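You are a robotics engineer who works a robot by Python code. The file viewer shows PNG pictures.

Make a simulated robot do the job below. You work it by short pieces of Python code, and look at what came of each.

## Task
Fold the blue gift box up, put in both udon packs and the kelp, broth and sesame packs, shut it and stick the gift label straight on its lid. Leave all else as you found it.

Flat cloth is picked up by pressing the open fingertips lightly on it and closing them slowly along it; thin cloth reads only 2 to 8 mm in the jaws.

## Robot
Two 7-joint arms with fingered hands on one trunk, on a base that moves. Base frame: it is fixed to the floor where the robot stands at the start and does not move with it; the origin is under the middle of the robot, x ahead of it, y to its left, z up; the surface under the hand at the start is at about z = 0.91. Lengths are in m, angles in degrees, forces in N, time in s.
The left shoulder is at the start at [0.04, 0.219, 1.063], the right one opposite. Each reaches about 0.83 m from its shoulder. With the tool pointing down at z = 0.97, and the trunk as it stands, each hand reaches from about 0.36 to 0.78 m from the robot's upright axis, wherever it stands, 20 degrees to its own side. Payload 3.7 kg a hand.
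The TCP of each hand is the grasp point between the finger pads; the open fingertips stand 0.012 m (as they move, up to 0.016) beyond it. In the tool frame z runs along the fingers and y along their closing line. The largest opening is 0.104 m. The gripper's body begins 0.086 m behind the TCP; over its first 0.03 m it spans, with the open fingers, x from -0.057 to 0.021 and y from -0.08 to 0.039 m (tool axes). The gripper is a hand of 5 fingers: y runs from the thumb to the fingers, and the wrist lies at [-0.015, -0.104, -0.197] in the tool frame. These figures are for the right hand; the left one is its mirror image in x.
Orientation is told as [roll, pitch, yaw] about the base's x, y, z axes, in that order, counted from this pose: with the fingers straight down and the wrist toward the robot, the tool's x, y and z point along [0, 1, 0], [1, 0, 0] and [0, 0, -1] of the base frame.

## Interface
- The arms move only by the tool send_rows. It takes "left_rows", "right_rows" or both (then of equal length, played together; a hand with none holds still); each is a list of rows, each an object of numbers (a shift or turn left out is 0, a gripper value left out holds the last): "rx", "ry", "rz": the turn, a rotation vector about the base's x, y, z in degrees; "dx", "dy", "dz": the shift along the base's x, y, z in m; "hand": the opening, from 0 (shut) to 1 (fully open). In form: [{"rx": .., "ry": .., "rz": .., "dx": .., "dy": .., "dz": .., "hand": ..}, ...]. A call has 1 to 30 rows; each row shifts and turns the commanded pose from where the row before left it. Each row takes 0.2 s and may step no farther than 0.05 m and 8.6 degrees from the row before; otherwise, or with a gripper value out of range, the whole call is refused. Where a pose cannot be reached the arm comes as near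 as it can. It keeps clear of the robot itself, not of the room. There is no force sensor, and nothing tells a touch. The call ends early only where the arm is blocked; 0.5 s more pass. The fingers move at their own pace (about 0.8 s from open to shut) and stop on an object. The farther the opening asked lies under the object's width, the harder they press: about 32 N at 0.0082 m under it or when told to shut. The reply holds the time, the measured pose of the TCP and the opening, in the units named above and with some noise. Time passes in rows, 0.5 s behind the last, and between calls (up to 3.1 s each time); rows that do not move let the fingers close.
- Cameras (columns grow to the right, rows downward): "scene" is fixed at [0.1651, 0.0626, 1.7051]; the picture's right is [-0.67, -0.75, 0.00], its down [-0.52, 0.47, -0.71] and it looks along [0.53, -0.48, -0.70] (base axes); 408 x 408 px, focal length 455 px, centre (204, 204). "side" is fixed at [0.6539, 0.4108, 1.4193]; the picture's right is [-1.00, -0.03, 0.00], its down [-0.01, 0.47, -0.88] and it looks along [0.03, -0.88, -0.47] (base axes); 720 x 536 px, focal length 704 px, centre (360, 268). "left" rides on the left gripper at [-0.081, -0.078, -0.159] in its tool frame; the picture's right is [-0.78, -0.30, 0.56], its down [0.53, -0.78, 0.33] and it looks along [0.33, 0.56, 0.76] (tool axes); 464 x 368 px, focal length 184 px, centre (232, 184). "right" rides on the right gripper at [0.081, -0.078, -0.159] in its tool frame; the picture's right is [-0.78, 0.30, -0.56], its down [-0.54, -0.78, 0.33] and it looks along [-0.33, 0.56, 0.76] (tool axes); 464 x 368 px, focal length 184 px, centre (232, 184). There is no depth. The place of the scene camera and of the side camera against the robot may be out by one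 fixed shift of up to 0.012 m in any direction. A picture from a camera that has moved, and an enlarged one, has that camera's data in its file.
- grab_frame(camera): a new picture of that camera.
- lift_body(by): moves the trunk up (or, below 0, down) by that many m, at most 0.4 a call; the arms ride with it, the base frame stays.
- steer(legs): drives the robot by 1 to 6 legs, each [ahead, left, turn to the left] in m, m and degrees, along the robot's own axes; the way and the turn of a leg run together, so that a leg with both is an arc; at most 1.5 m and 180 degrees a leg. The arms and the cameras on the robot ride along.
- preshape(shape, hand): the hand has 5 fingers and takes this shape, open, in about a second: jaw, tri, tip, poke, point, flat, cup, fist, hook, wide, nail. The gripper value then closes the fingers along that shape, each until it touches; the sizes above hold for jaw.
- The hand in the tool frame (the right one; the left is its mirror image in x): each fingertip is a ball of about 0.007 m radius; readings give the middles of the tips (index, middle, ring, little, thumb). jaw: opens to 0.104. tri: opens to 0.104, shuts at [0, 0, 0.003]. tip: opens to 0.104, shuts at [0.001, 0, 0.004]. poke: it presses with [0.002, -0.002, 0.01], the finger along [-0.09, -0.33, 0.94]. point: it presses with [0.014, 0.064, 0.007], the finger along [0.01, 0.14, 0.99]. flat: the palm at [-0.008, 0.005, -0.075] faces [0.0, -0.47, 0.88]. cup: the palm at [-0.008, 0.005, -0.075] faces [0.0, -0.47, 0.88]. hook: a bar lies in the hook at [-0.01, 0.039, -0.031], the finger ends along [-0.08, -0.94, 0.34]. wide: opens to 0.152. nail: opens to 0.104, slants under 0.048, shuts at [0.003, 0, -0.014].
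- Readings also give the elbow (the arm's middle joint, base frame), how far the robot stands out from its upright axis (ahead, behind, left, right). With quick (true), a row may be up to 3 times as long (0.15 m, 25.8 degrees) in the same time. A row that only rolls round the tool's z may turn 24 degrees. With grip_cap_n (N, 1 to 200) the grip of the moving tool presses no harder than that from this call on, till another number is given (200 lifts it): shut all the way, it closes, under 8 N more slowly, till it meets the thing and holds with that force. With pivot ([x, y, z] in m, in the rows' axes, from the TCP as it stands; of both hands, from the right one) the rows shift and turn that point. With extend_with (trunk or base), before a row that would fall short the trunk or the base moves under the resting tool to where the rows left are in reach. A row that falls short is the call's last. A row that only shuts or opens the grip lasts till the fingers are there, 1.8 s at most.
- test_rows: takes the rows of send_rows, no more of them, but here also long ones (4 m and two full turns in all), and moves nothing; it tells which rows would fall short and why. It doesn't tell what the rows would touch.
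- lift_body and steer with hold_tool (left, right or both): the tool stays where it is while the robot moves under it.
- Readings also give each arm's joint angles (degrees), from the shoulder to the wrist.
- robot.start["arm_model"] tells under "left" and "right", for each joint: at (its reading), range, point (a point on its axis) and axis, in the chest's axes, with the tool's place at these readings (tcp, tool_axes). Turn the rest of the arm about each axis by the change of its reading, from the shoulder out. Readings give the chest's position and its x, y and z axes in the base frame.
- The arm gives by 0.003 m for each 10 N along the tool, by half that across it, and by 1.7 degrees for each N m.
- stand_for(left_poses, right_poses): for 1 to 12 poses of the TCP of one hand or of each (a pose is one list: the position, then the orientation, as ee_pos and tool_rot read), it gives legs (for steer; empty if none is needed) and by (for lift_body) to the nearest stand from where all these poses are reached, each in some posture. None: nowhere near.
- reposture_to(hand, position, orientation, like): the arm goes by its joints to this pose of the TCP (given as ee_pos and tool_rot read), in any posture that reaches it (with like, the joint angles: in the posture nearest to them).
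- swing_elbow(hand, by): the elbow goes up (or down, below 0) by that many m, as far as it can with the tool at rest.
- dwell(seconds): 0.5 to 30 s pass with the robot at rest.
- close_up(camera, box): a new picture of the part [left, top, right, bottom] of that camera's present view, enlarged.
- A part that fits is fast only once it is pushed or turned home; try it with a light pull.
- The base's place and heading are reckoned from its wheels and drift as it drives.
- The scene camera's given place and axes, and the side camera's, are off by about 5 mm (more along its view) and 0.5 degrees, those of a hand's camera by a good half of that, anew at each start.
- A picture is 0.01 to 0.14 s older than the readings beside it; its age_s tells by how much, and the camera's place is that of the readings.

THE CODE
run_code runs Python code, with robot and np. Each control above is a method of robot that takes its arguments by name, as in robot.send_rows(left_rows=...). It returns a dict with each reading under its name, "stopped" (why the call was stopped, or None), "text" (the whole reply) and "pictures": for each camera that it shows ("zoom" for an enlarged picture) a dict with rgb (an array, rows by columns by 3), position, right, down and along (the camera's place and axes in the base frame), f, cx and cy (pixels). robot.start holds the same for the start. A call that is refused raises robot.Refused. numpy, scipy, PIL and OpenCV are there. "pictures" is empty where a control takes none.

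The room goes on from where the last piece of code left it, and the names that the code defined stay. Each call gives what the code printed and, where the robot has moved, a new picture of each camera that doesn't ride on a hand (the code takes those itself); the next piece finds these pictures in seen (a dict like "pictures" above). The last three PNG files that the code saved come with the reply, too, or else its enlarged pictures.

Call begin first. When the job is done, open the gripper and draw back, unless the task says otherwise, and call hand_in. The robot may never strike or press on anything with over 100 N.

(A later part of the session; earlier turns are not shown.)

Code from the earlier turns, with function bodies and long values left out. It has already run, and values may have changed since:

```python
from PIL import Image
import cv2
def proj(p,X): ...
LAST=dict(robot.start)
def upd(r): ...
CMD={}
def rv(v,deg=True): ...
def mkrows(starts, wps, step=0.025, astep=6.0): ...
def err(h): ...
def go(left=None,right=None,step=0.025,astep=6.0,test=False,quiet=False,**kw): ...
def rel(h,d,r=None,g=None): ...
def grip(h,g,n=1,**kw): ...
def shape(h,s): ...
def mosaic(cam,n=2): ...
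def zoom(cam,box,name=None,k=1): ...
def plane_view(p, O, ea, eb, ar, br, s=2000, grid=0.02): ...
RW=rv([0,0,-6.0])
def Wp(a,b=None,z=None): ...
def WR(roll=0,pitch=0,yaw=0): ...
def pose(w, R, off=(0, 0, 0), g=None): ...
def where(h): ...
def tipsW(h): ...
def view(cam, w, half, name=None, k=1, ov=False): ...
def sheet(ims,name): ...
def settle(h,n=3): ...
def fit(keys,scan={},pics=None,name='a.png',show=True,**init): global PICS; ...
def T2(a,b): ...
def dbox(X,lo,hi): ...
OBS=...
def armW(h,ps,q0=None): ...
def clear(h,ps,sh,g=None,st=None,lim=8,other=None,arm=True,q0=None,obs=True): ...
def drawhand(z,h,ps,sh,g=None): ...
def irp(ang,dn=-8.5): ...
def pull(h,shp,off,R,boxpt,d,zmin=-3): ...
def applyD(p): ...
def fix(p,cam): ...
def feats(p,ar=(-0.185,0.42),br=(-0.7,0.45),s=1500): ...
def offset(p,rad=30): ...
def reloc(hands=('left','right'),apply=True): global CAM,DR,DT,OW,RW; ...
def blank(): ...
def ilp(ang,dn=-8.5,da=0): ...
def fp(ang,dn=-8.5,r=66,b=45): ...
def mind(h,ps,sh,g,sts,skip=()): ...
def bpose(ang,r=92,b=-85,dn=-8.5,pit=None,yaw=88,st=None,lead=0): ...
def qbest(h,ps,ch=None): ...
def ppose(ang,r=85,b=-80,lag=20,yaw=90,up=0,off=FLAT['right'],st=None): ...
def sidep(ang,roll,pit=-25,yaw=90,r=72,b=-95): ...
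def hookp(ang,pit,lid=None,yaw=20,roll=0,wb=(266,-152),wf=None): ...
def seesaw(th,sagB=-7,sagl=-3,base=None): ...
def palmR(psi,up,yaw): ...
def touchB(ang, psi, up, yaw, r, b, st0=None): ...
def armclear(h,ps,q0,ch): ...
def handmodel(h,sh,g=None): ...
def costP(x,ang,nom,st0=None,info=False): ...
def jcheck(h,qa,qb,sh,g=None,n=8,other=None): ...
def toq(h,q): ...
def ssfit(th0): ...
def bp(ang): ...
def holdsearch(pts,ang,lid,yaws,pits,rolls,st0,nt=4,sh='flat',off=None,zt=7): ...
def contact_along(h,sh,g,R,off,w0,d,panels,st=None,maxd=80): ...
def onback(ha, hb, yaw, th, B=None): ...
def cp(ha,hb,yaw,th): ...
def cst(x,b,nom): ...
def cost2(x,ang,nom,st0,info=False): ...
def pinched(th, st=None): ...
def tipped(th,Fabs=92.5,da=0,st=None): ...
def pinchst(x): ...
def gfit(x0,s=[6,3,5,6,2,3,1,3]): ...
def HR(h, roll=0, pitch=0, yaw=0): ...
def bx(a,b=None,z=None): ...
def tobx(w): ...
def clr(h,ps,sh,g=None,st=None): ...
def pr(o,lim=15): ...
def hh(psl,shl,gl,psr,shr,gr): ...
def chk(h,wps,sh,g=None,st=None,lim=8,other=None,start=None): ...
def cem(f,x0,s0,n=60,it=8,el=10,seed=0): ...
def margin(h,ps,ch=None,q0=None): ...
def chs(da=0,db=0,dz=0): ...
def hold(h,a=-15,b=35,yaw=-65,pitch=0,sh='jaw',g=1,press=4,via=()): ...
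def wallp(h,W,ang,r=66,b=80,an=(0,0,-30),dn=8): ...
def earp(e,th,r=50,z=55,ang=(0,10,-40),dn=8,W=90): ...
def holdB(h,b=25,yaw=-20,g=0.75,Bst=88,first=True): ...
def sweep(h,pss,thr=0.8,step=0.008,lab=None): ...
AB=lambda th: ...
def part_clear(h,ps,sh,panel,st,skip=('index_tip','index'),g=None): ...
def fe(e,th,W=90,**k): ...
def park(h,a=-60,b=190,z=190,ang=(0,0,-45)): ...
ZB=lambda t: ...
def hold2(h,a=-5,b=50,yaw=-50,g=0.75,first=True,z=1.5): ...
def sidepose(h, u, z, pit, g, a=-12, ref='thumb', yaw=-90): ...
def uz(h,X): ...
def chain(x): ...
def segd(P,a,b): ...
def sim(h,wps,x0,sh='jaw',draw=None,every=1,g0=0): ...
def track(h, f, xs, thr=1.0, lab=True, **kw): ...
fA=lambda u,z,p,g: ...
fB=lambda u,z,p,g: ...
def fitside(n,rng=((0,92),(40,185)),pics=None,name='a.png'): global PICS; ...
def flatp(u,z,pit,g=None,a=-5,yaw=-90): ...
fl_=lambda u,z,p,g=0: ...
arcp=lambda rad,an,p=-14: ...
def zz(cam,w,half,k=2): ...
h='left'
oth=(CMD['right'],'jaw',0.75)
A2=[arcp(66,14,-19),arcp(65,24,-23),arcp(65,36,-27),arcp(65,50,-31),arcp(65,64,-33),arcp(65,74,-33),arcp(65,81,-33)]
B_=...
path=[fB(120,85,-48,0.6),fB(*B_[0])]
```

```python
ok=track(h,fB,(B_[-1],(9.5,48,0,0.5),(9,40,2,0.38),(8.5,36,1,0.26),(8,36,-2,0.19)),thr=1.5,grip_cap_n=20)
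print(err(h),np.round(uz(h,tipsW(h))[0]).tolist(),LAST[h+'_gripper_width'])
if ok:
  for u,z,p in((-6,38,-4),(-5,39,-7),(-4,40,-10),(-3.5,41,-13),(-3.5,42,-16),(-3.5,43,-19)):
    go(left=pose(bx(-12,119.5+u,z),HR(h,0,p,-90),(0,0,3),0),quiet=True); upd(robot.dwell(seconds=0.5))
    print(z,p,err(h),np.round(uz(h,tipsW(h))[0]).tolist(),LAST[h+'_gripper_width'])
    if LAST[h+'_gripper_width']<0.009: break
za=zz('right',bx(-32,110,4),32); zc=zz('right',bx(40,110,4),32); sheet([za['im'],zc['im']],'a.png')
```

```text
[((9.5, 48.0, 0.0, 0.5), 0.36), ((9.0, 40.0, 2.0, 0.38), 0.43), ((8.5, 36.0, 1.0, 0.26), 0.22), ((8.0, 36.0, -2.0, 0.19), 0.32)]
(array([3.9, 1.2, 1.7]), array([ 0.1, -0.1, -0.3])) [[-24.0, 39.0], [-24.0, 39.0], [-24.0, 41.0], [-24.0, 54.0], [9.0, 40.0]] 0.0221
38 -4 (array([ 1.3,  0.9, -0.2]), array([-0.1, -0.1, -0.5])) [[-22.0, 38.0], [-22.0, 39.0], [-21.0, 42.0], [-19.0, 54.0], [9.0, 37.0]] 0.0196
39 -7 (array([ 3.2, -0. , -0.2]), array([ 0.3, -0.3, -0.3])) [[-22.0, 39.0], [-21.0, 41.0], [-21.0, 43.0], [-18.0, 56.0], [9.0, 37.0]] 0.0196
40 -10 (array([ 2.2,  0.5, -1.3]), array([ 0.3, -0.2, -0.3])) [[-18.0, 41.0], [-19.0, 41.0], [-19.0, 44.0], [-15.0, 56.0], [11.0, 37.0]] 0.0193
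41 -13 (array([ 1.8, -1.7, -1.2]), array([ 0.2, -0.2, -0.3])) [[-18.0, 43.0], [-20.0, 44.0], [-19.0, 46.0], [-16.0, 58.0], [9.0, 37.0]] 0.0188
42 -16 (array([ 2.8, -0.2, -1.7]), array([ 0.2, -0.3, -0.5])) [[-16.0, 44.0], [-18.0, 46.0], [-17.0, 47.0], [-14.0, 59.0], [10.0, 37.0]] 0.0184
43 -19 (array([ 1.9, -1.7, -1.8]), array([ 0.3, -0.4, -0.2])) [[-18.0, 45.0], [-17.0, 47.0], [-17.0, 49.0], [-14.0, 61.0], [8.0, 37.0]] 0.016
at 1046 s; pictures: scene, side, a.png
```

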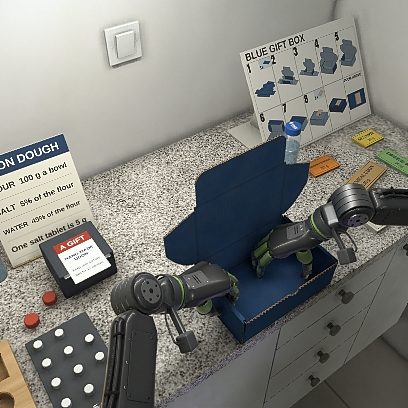

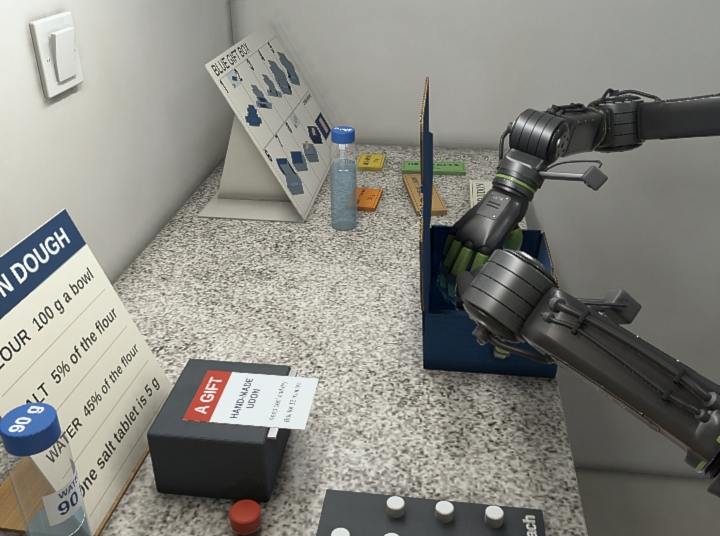

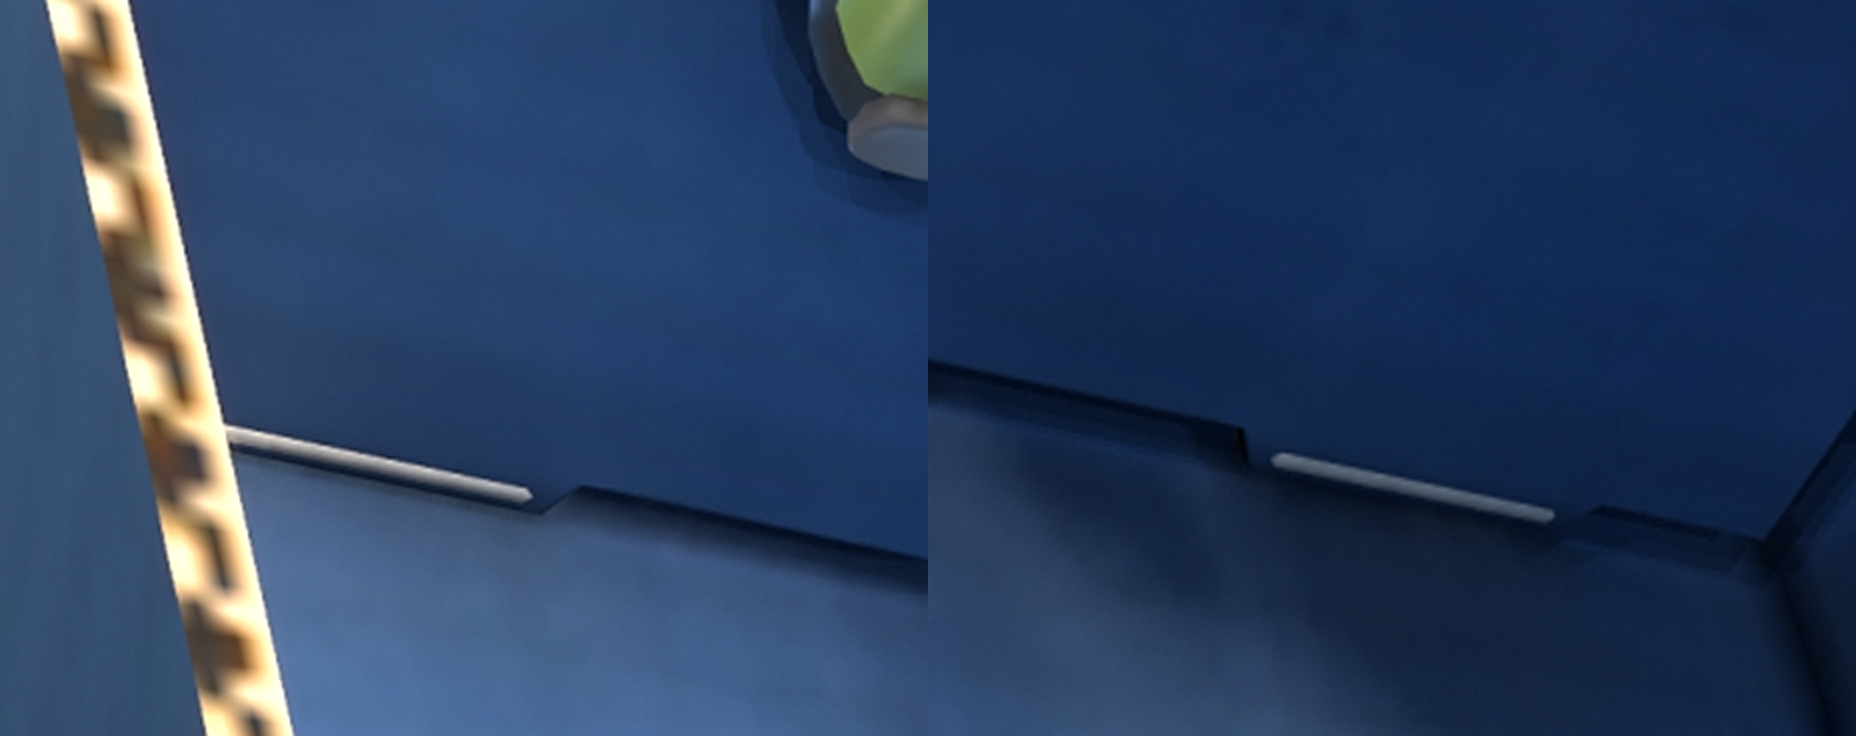

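```python
for u,z,p in((-4.5,45,-19),(-4.5,47,-19),(-4.5,49,-20),(-4,51,-21)):
    go(left=pose(bx(-12,119.5+u,z),HR(h,0,p,-90),(0,0,3),0),quiet=True,grip_cap_n=28); upd(robot.dwell(seconds=0.6))
    print(z,p,err(h),np.round(uz(h,tipsW(h))[0]).tolist(),LAST[h+'_gripper_width'])
    if LAST[h+'_gripper_width']<0.009: break
za=zz('right',bx(-32,110,4),32); zc=zz('right',bx(40,110,4),32); sheet([za['im'],zc['im']],'a.png')
```

```text
45 -19 (array([ 1.1,  0.3, -2. ]), array([ 0.3, -0.3, -0.2])) [[-14.0, 46.0], [-14.0, 48.0], [-14.0, 50.0], [-12.0, 61.0], [8.0, 39.0]] 0.0116
47 -19 (array([ 0.4, -0.6, -3.2]), array([ 0.3, -0.5, -0.3])) [[-13.0, 47.0], [-14.0, 50.0], [-15.0, 51.0], [-13.0, 62.0], [7.0, 41.0]] 0.0112
49 -20 (array([ 1.6, -0.9, -3.7]), array([ 0.5, -0.1, -0.5])) [[-12.0, 49.0], [-13.0, 50.0], [-13.0, 53.0], [-13.0, 63.0], [7.0, 43.0]] 0.0085
at 1051 s; pictures: scene, side, a.png
```

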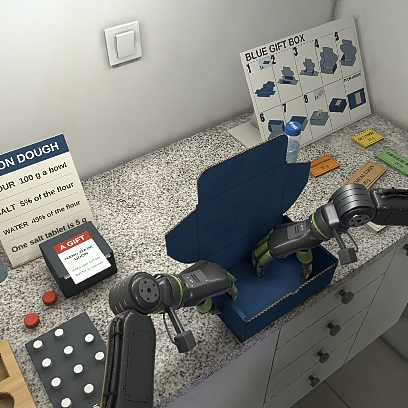

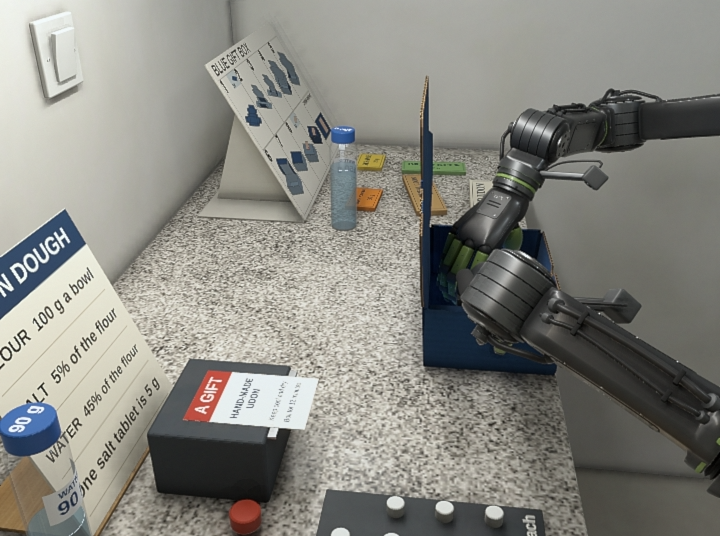

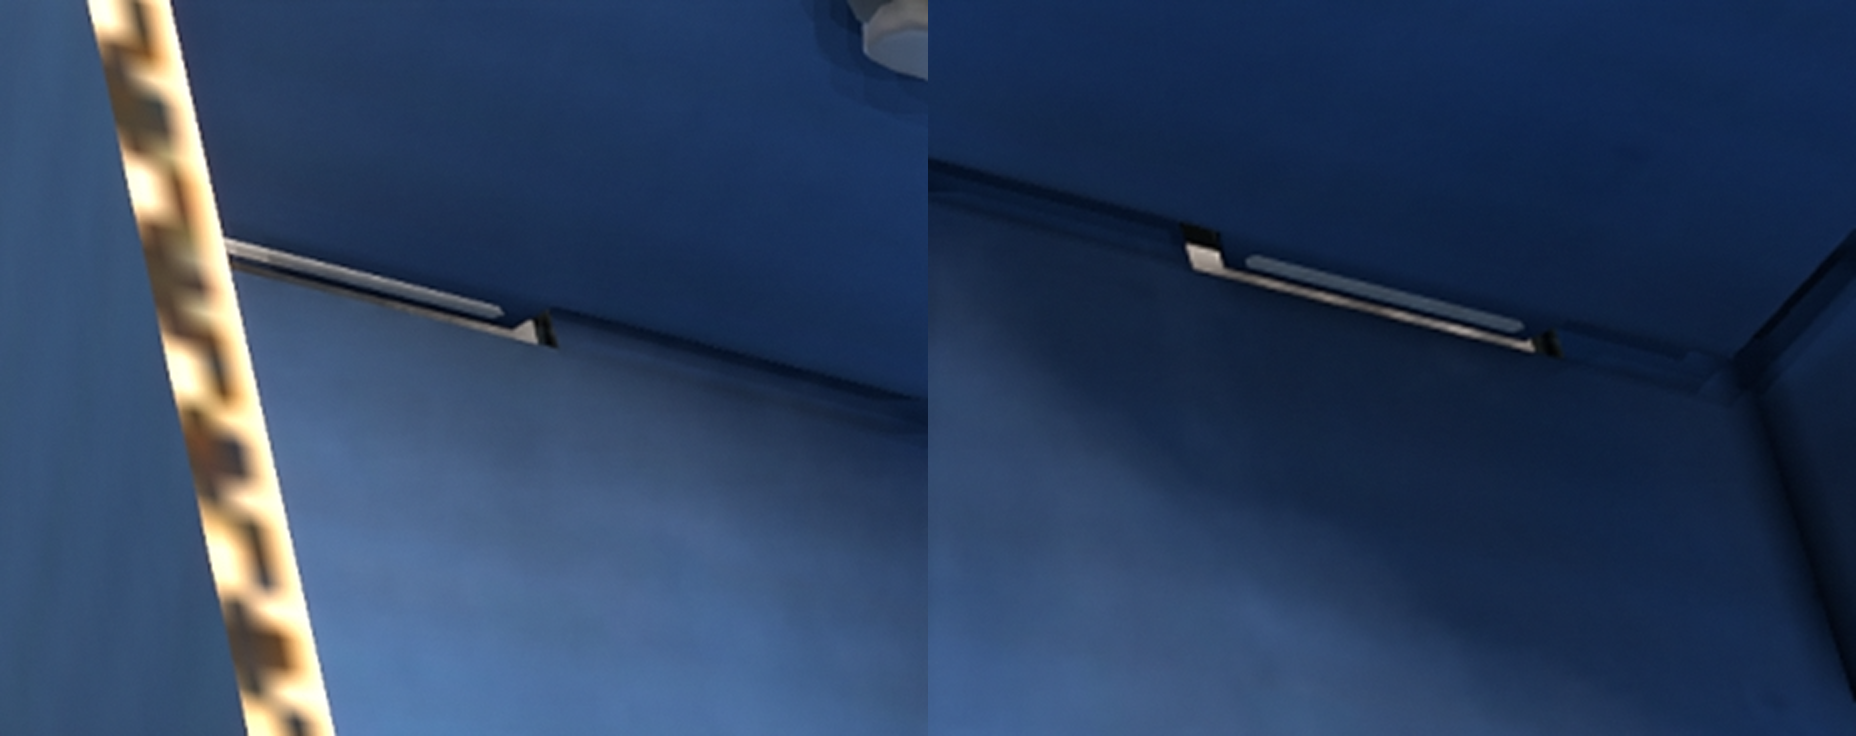

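```python
for z,p in((45,-16),(42,-12),(40,-8),(38,-5)):
    go(left=pose(bx(-12,119.5-3.5,z),HR(h,0,p,-90),(0,0,3),0),quiet=True,grip_cap_n=20); upd(robot.dwell(seconds=0.5))
    print(z,p,err(h),np.round(uz(h,tipsW(h))[0]).tolist(),LAST[h+'_gripper_width'])
for g in(0.12,0.17,0.24,0.32): grip(h,g,2)
go(left=rel(h,[0,0,0.004]),quiet=True)
za=zz('right',bx(-32,110,4),32); zc=zz('right',bx(40,110,4),32); sheet([za['im'],zc['im']],'a.png')
fitside('L',((80,96),(150,184)),name='c.png')
```

```text
45 -16 (array([ 0.8, -0.8, -1.3]), array([-0. , -0.1, -0.4])) [[-12.0, 46.0], [-12.0, 47.0], [-12.0, 50.0], [-11.0, 62.0], [6.0, 40.0]] 0.0085
42 -12 (array([2.5, 1.2, 0.6]), array([ 0.2, -0.2, -0.1])) [[-10.0, 43.0], [-10.0, 46.0], [-10.0, 49.0], [-10.0, 61.0], [8.0, 40.0]] 0.005
40 -8 (array([ 1.6, -0.9,  0.6]), array([-0.3, -0.2, -0.4])) [[-12.0, 42.0], [-12.0, 44.0], [-13.0, 46.0], [-14.0, 58.0], [6.0, 39.0]] 0.0053
38 -5 (array([ 1.9, -0.2,  1.7]), array([-0.2, -0.4, -0.1])) [[-11.0, 40.0], [-12.0, 42.0], [-11.0, 45.0], [-12.0, 56.0], [6.0, 38.0]] 0.0058
BOX {'a': -105.5, 'b': -21.0, 'yaw': 0.4, 'F': 88.5, 'B': 85.9, 'FL': 94.1, 'FR': 97.3, 'BL': 94.2, 'BR': 91.5, 'lid': 1.8, 'L': 89.1, 'SL': 88.8, 'IL': 89.3, 'R': 89.6, 'SR': 89.8, 'IR': 89.9}
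wall 89.1 roll 178.1
at 1059 s; pictures: scene, side, a.png, c.png
```

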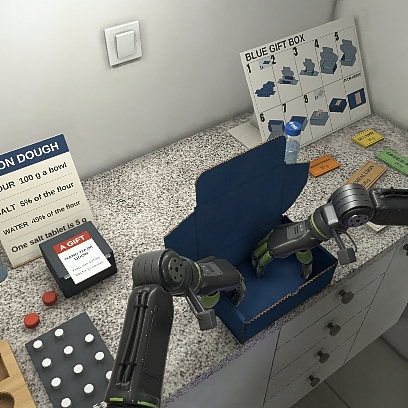

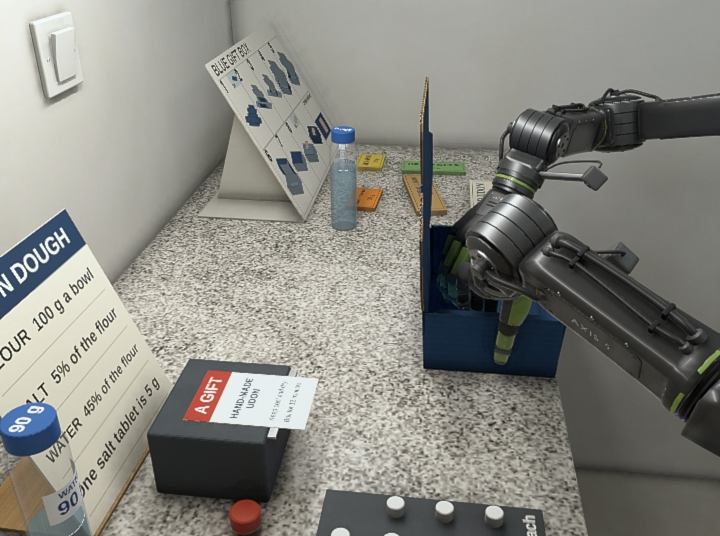

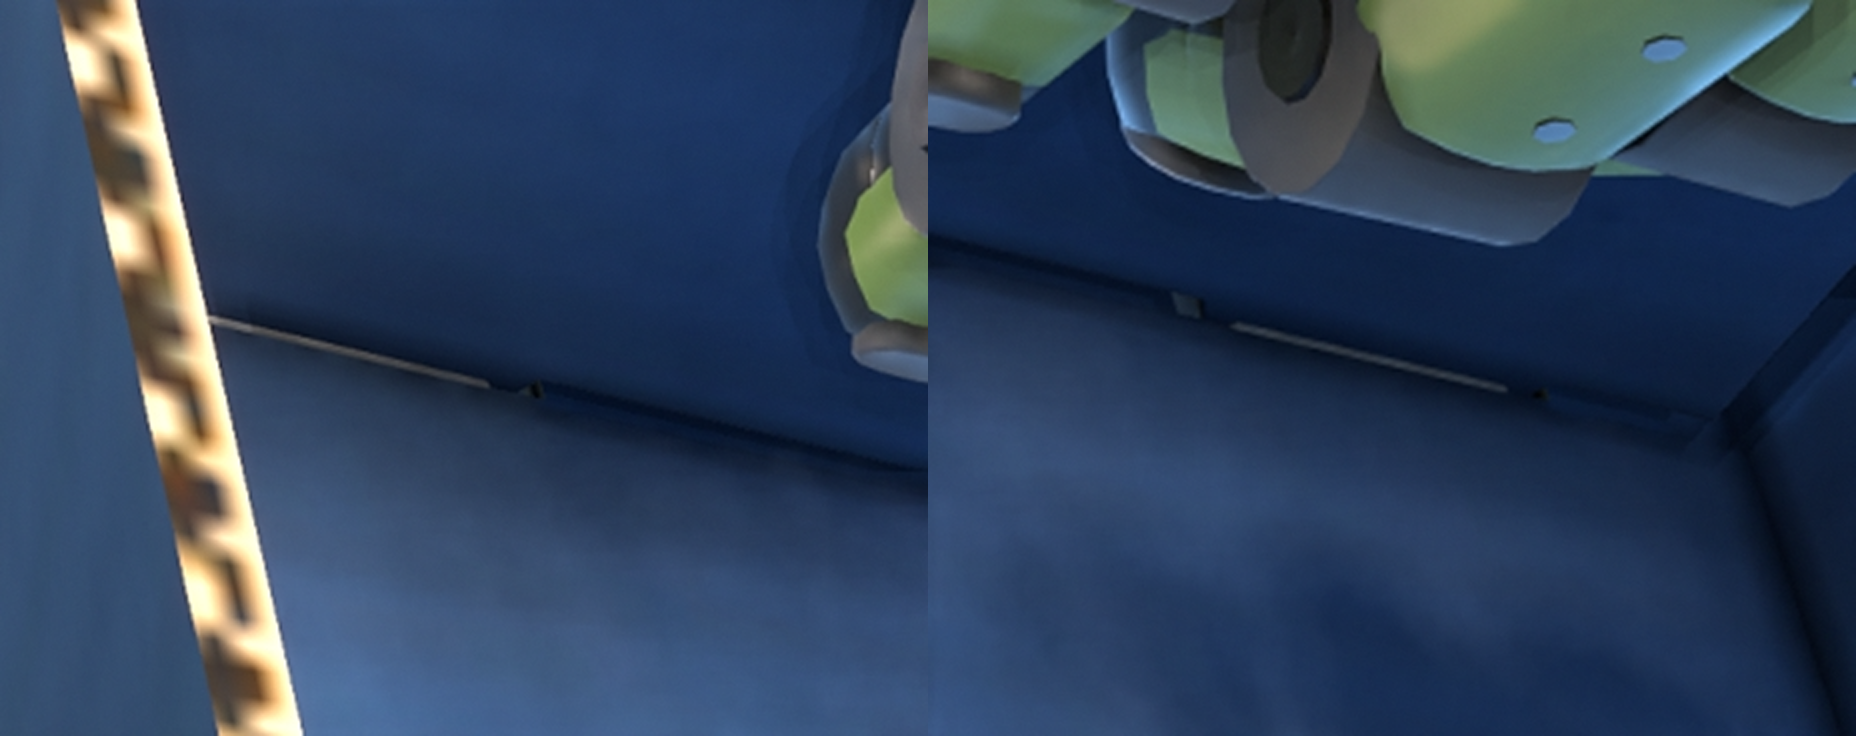

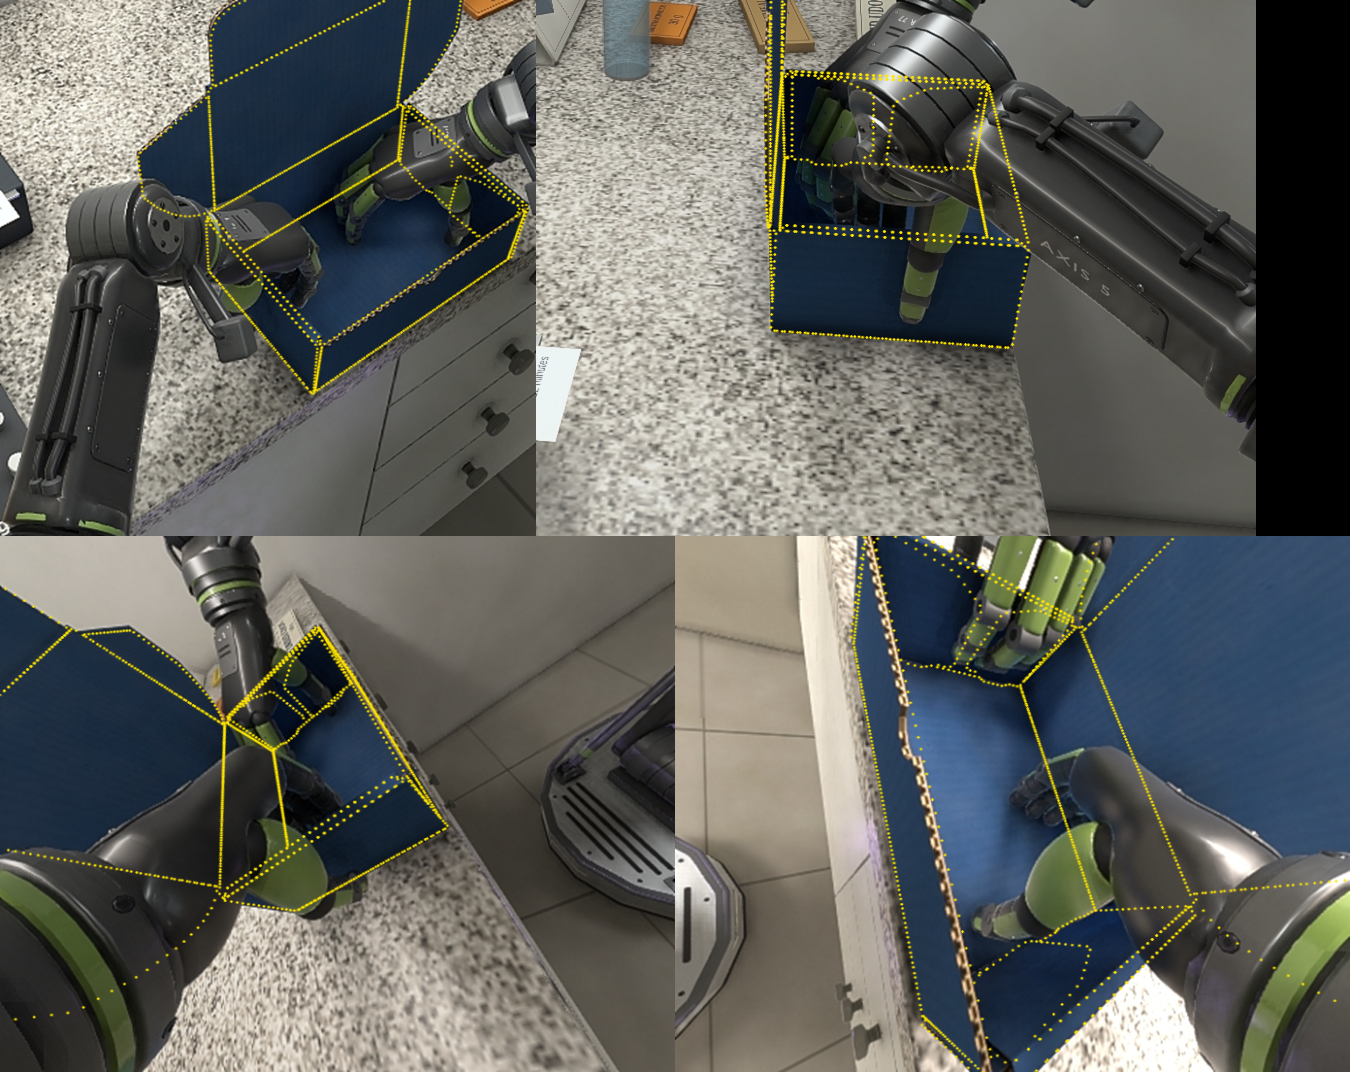

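```python
grip('left',0.5,2,grip_cap_n=200)
go(left=[rel('left',[0,0,0.08]),park('left',-60,230,200,(0,0,-50))],quiet=True,step=0.015)
p3=pose([-110,-380,230],WR(0,0,40))
path=[rel('right',[0,0,0.02]),rel('right',[0,0,0.14]),p3]; chk('right',path,'jaw',0.75,lim=20); go(right=path,quiet=True,step=0.02); settle('left',5); settle('right',5)
fit(['a','b','yaw','F','B','lid','L','R','WL','WR','T'],name='a.png')
z=zoom('scene',[236,16,376,156]); Image.fromarray(cv2.resize(np.asarray(z['rgb']).astype(np.uint8),None,fx=2.2,fy=2.2,interpolation=cv2.INTER_CUBIC)).save('b.png')
PR=fix(mosaic('right',3),'right'); Image.fromarray(np.asarray(PR['rgb']).astype(np.uint8)).save('c.png')
```

```text
path right {'base': (1, 'index_tip'), 'B': (10, 'little'), 'FR': (15, 'thumb'), 'lid': (13, 'little'), 'WR': (17, 'little'), 'SR': (18, 'thumb'), 'IR': (18, 'thumb'), 'counter': (3, 'index_tip')} ik 0.2 [ 87.  63. -52.  82.  97. -91. -19.] 
BOX {'a': -105.0, 'b': -22.0, 'yaw': 0.6, 'F': 88.9, 'B': 85.8, 'FL': 94.1, 'FR': 97.3, 'BL': 94.2, 'BR': 91.5, 'lid': 1.6, 'WL': 2.6, 'WR': 1.8, 'T': 0.1, 'L': 88.8, 'SL': 88.8, 'IL': 89.3, 'R': 89.4, 'SR': 89.8, 'IR': 89.9}
at 1075 s; pictures: scene, side, a.png, b.png, c.png
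```

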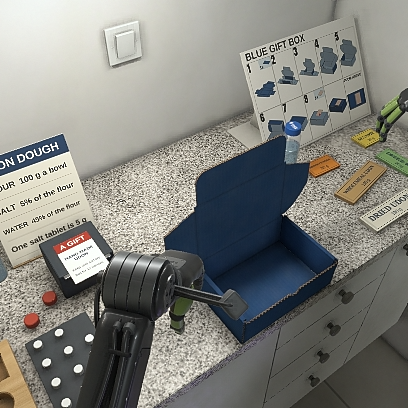

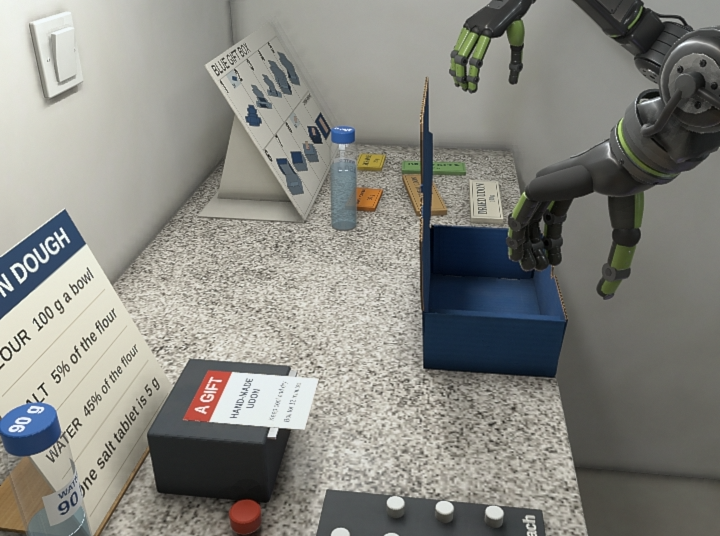

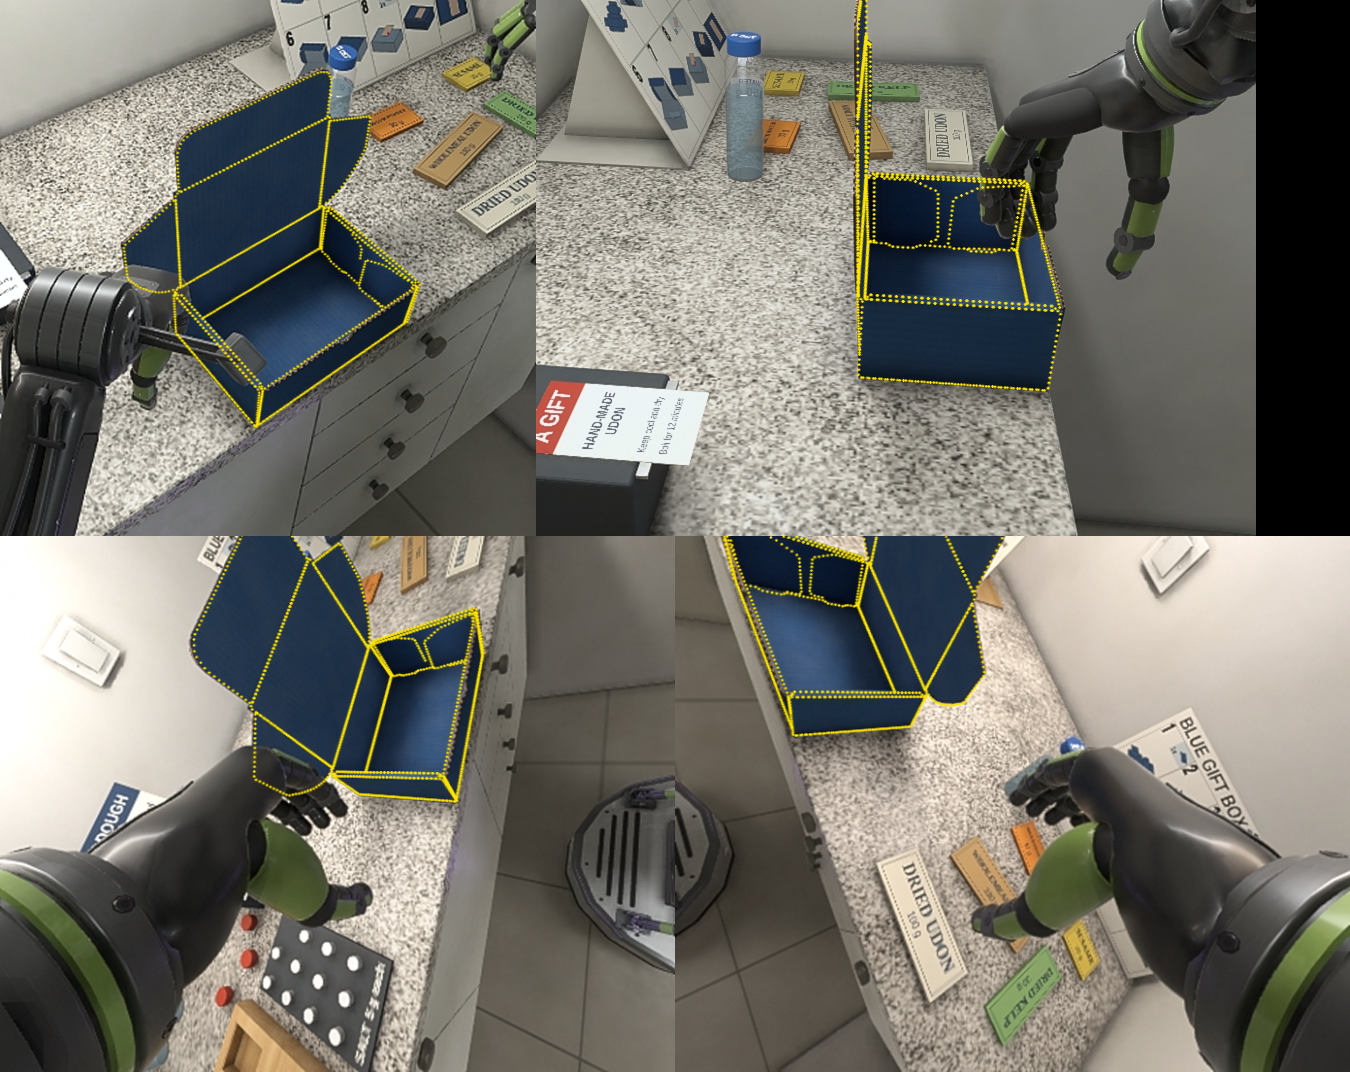

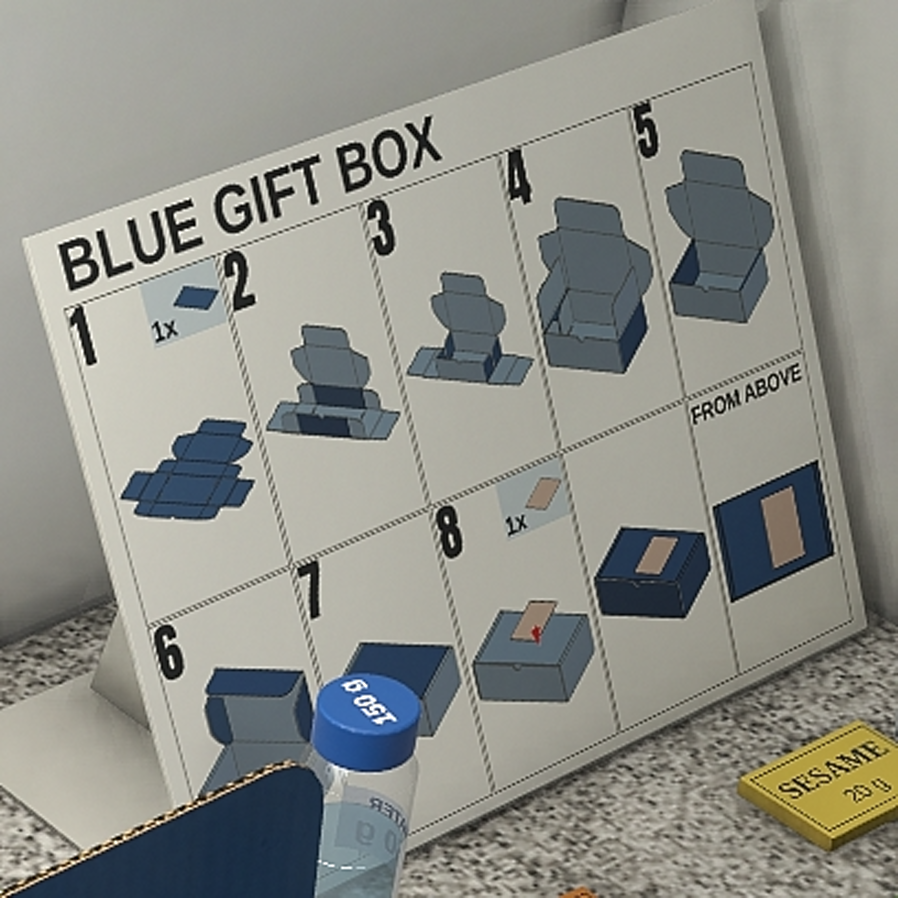

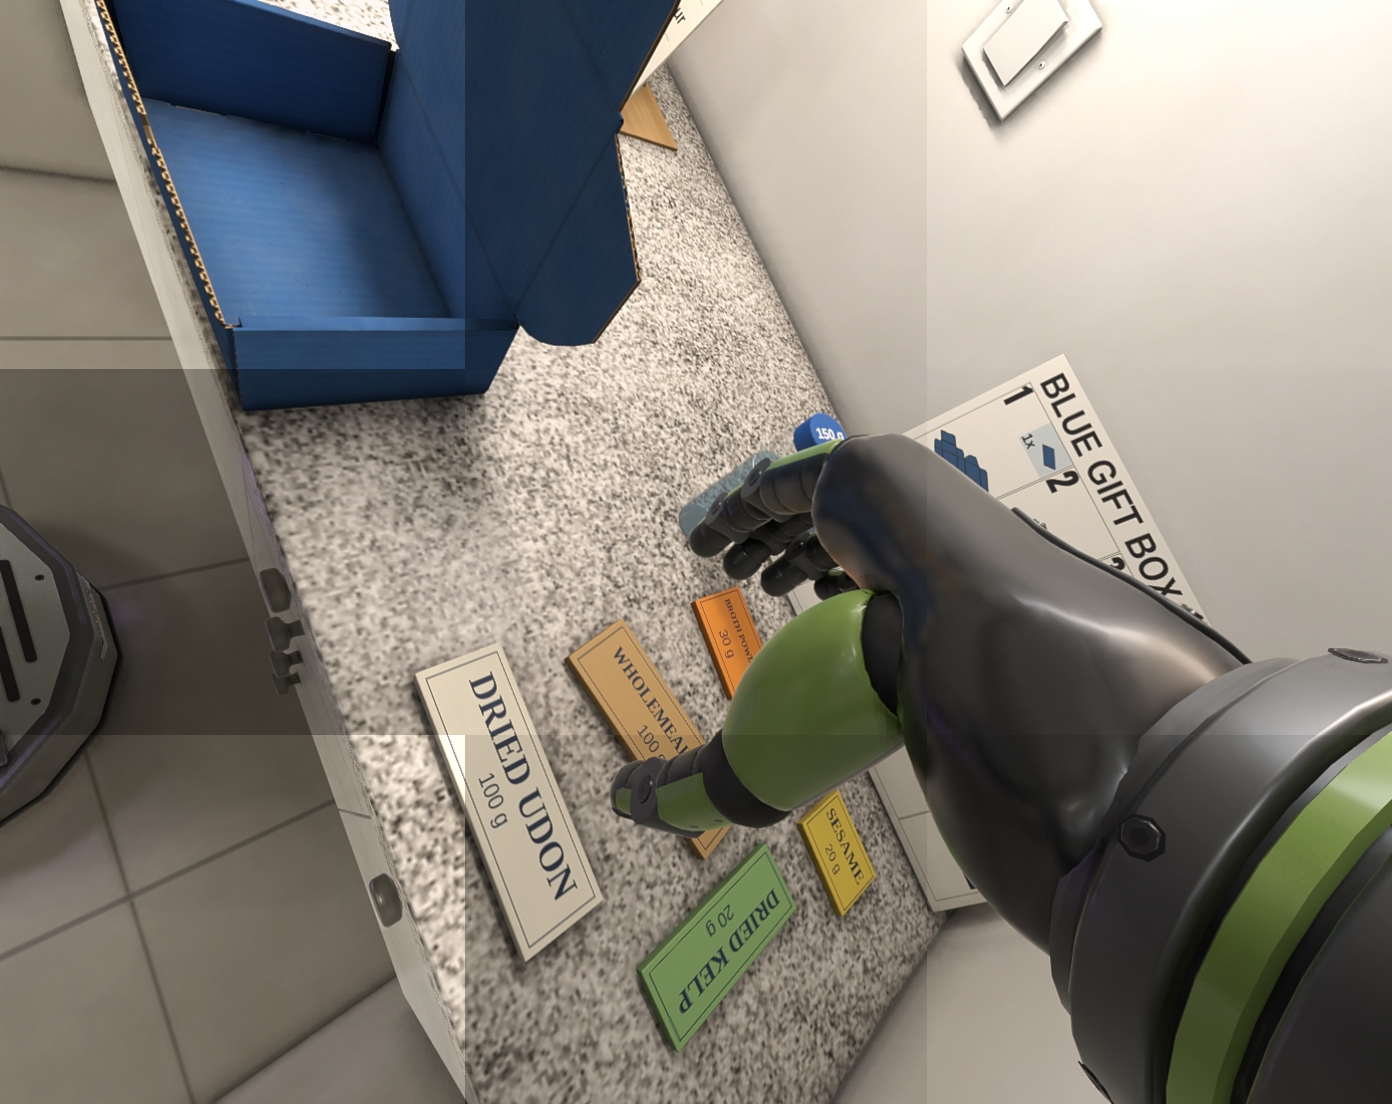

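```python
go(right=pose([-60,-400,220],WR(0,5,15)),quiet=True); PR2=fix(mosaic('right',3),'right')
ZS=view('side',[0,-480,10],230); ZC=view('scene',[0,-470,10],220)
ims=[plane_view(p,Wp(0,0,12),RW[:,0],RW[:,1],(-0.18,0.18),(-0.68,-0.30),s=1700,grid=0.02) for p in(PR,PR2,ZS,ZC)]
Image.fromarray(np.vstack([np.hstack(ims[:2]),np.hstack(ims[2:])])).save('a.png')
```

```text
at 1077 s; pictures: scene, side, a.png
```

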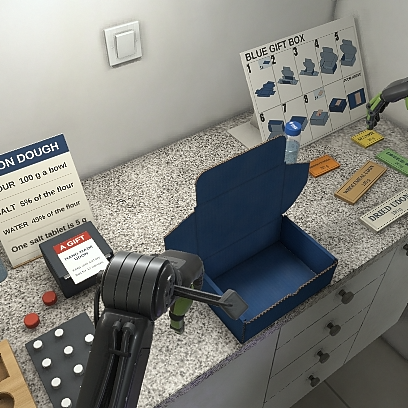

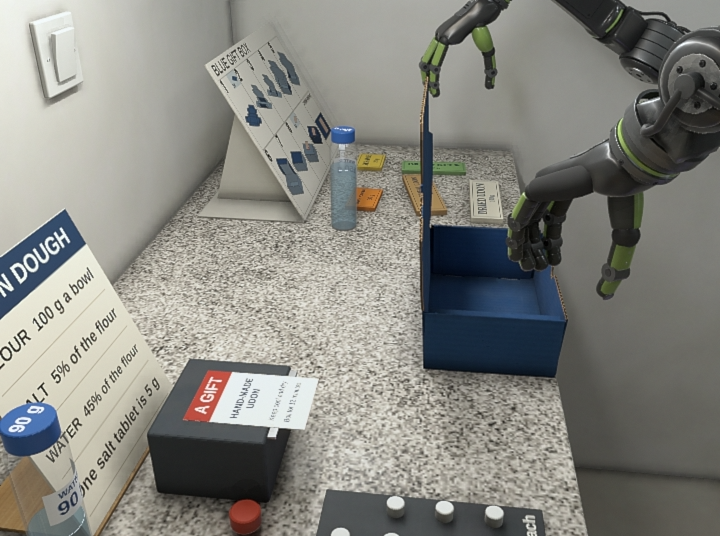

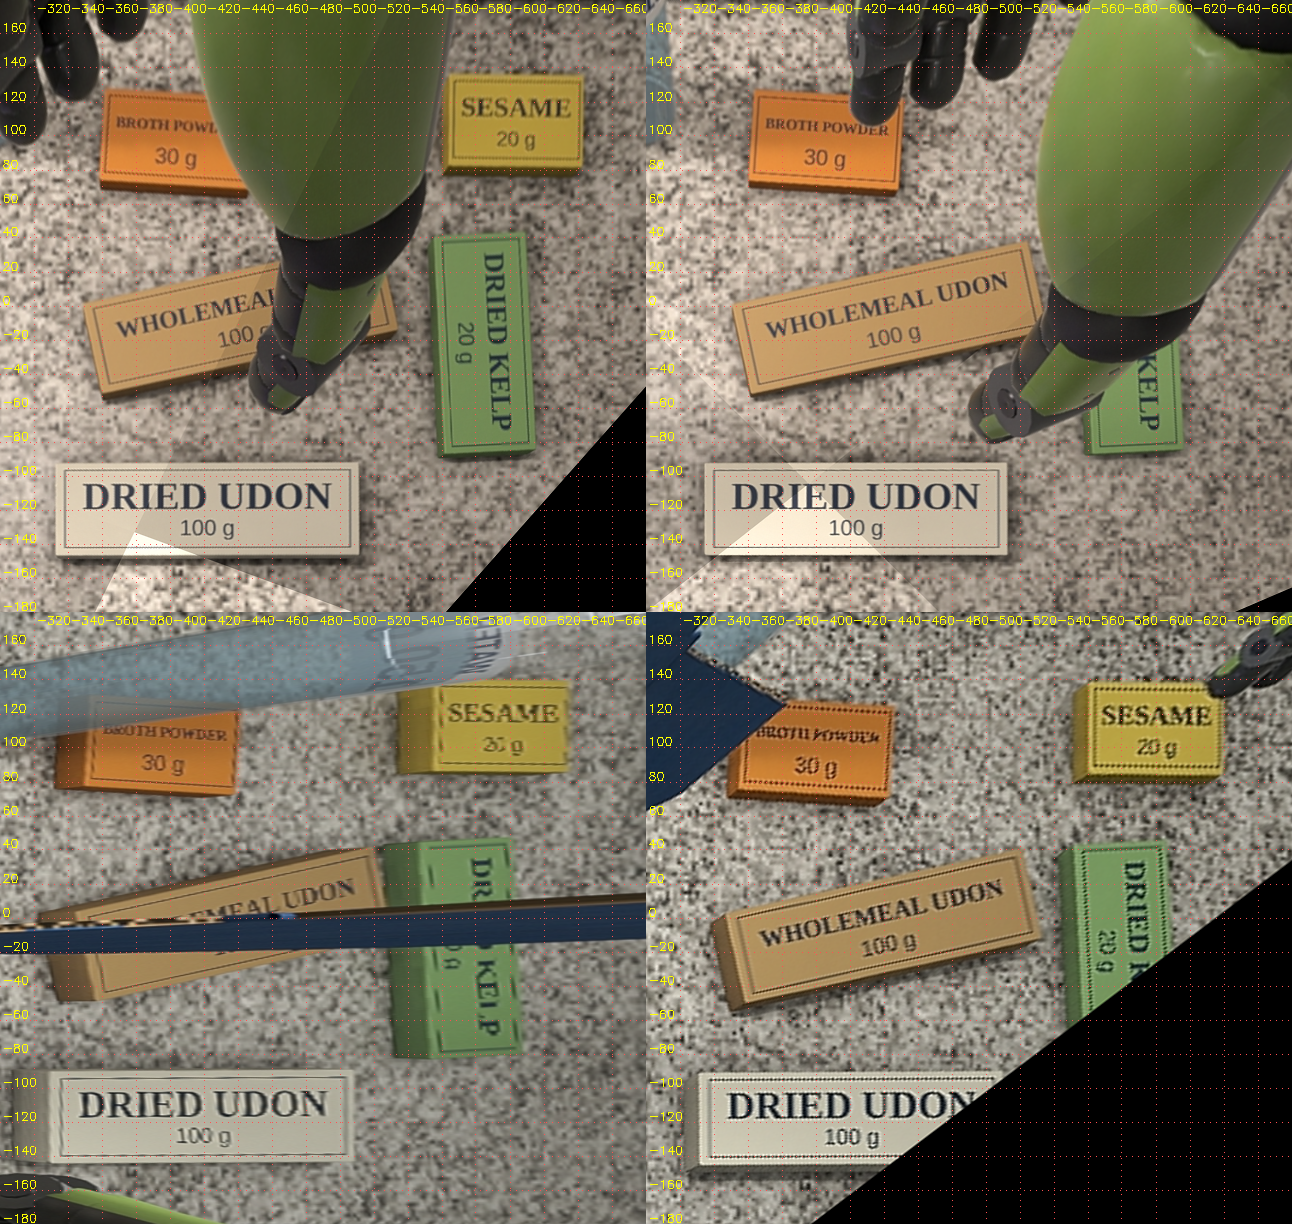

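```python
src='''
PK={'udon':[-119.4,-422.5,0,178,54,0],'whole':[-7.3,-443,12,178,54,0],'kelp':[-21.8,-584.7,-87.4,129,54,0],'broth':[97.8,-406,-1.8,88,55,0],'sesame':[108.8,-603,0,79,54,0]}
# a,b,yaw (0: long side along b),length,width,z of the underside
def pkd(X,k):
    a,b,y,L,Wd,z=PK[k]; return dbox((X-[a,b,z])@rv([0,0,y]),[-Wd/2,-L/2,0],[Wd/2,L/2,11])
OBS['packs']=lambda X:np.min([pkd(X,k) for k in PK],axis=0)
def pkdraw(z,ks=None):
    im=np.ascontiguousarray(np.asarray(z['rgb']).astype(np.uint8)).copy()
    for k in ks or PK:
        a,b,y,L,Wd,z0=PK[k]; C=np.array([[sx*Wd/2,sy*L/2,11] for sx,sy in((1,1),(1,-1),(-1,-1),(-1,1))])@rv([0,0,y]).T+[a,b,z0]; A=Wp(C)
        if ((A-z['position'])@z['along']).min()>0.02: cv2.polylines(im,[np.round((proj(z,A)-.5)*16).astype(np.int32)],True,(255,0,0),1,cv2.LINE_AA,4)
    return im
def armclr(h,wps,q=None):
    rows,poses=mkrows({h:CMD[h]},{h:list(wps)},0.02,5); w={}
    for ps in poses[h]:
        N,X,r,q,e=armW(h,ps,q)
        for n,f in OBS.items(): w[n]=min(w.get(n,999),float((f(X)-r).min()))
    return {k:round(v) for k,v in w.items() if v<80}
'''
open('lib8.py','w').write(src); exec(src)
h='right'; XO=(-3,0,0)
def gp(k,z,g=None,dyaw=0,off=XO): return pose([PK[k][0],PK[k][1],z],WR(0,0,PK[k][2]+dyaw),off,g)
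go(left=pose([-240,300,230],WR(0,0,-40)),quiet=True)
path=[gp('udon',90,0.76),gp('udon',26,0.76)]; chk(h,path,'jaw',0.76,lim=20); print(armclr(h,path),round(margin(h,path[-1])[0]))
go(right=path,quiet=True); settle(h,5); go(right=gp('udon',24),quiet=True); where(h); print(np.round(tipsW(h)))
z1=view('right',[-119,-422,8],120,k=1); z2=view('side',[-119,-422,20],110); sheet([cv2.resize(pkdraw(z1),None,fx=1.45,fy=1.45),pkdraw(z2)],'a.png')
```

```text
path right {'counter': (15, 'index_tip'), 'packs': (15, 'index_tip')} ik 0.2 [ 60.  78. -62. 104.  67. -57.  29.] 
{} 40
right W [-119.4 -419.9   22.3] [-0.  -0.2 -0.1] err [ 0.  -0.4 -1.7] [-0.  -0.2 -0.1] q [57.9, 78.2, -60.6, 105.1, 65.7, -56.2, 30.2] w 0.0775
[[ -72. -414.   19.]
 [ -72. -431.   20.]
 [ -72. -448.   23.]
 [ -72. -463.   37.]
 [-166. -420.   18.]]
at 1084 s; pictures: scene, side, a.png
```

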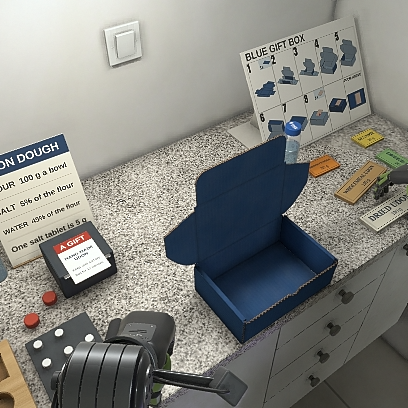

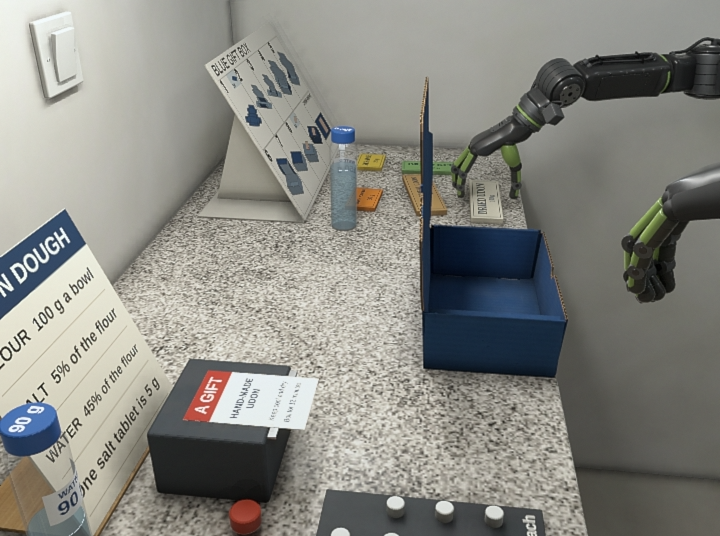

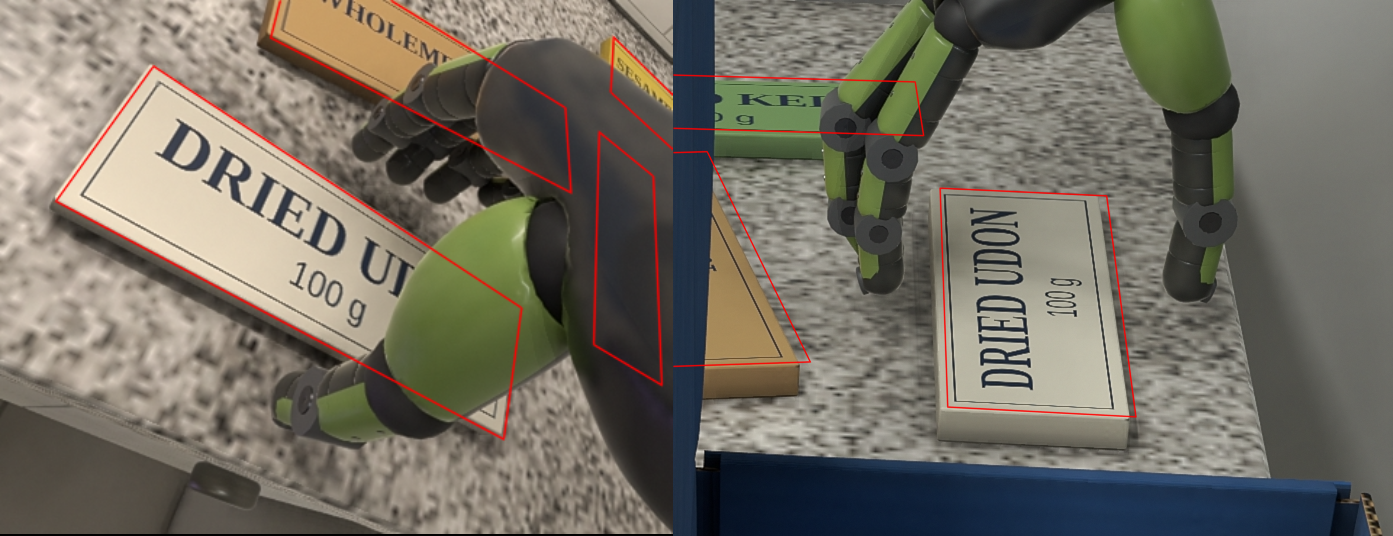

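```python
def pick(k,z=11.5,cap=12,gs=(0.62,0.55),**kw):
    go(right=gp(k,z,**kw),quiet=True,step=0.004); print('down',err(h),np.round(tipsW(h)[:,2],1))
    for g in gs: grip(h,g,1,grip_cap_n=cap)
    grip(h,0,2,grip_cap_n=cap); print('shut',LAST[h+'_gripper_width'],err(h),np.round(tipsW(h),1).tolist())
    go(right=gp(k,z+20,**kw),quiet=True,step=0.005); print('up',LAST[h+'_gripper_width'],err(h))
def looks(k,dz=20,name='a.png'):
    z0=PK[k][5]; PK[k][5]+=dz; c=[PK[k][0],PK[k][1],PK[k][5]+5]; z1=view('right',c,120); z2=view('side',c,110); sheet([cv2.resize(pkdraw(z1,[k]),None,fx=1.45,fy=1.45),pkdraw(z2,[k])],name); PK[k][5]=z0
pick('udon'); looks('udon')
```

```text
down (array([-1.8, -1.2, -1.5]), array([-0. , -0.2, -0.1])) [ 6.3  7.3 10.7 24.6  6. ]
shut 0.0481 (array([-1.8, -1.1, -1.1]), array([-0. , -0.2, -0.1])) [[-88.3, -414.8, 6.1], [-89.2, -431.9, 6.7], [-90.1, -447.9, 10.1], [-92.2, -462.1, 23.6], [-154.4, -419.8, 6.9]]
up 0.0482 (array([-2.8, -3.4, -1.1]), array([-0. , -0.2, -0.1]))
at 1090 s; pictures: scene, side, a.png
```

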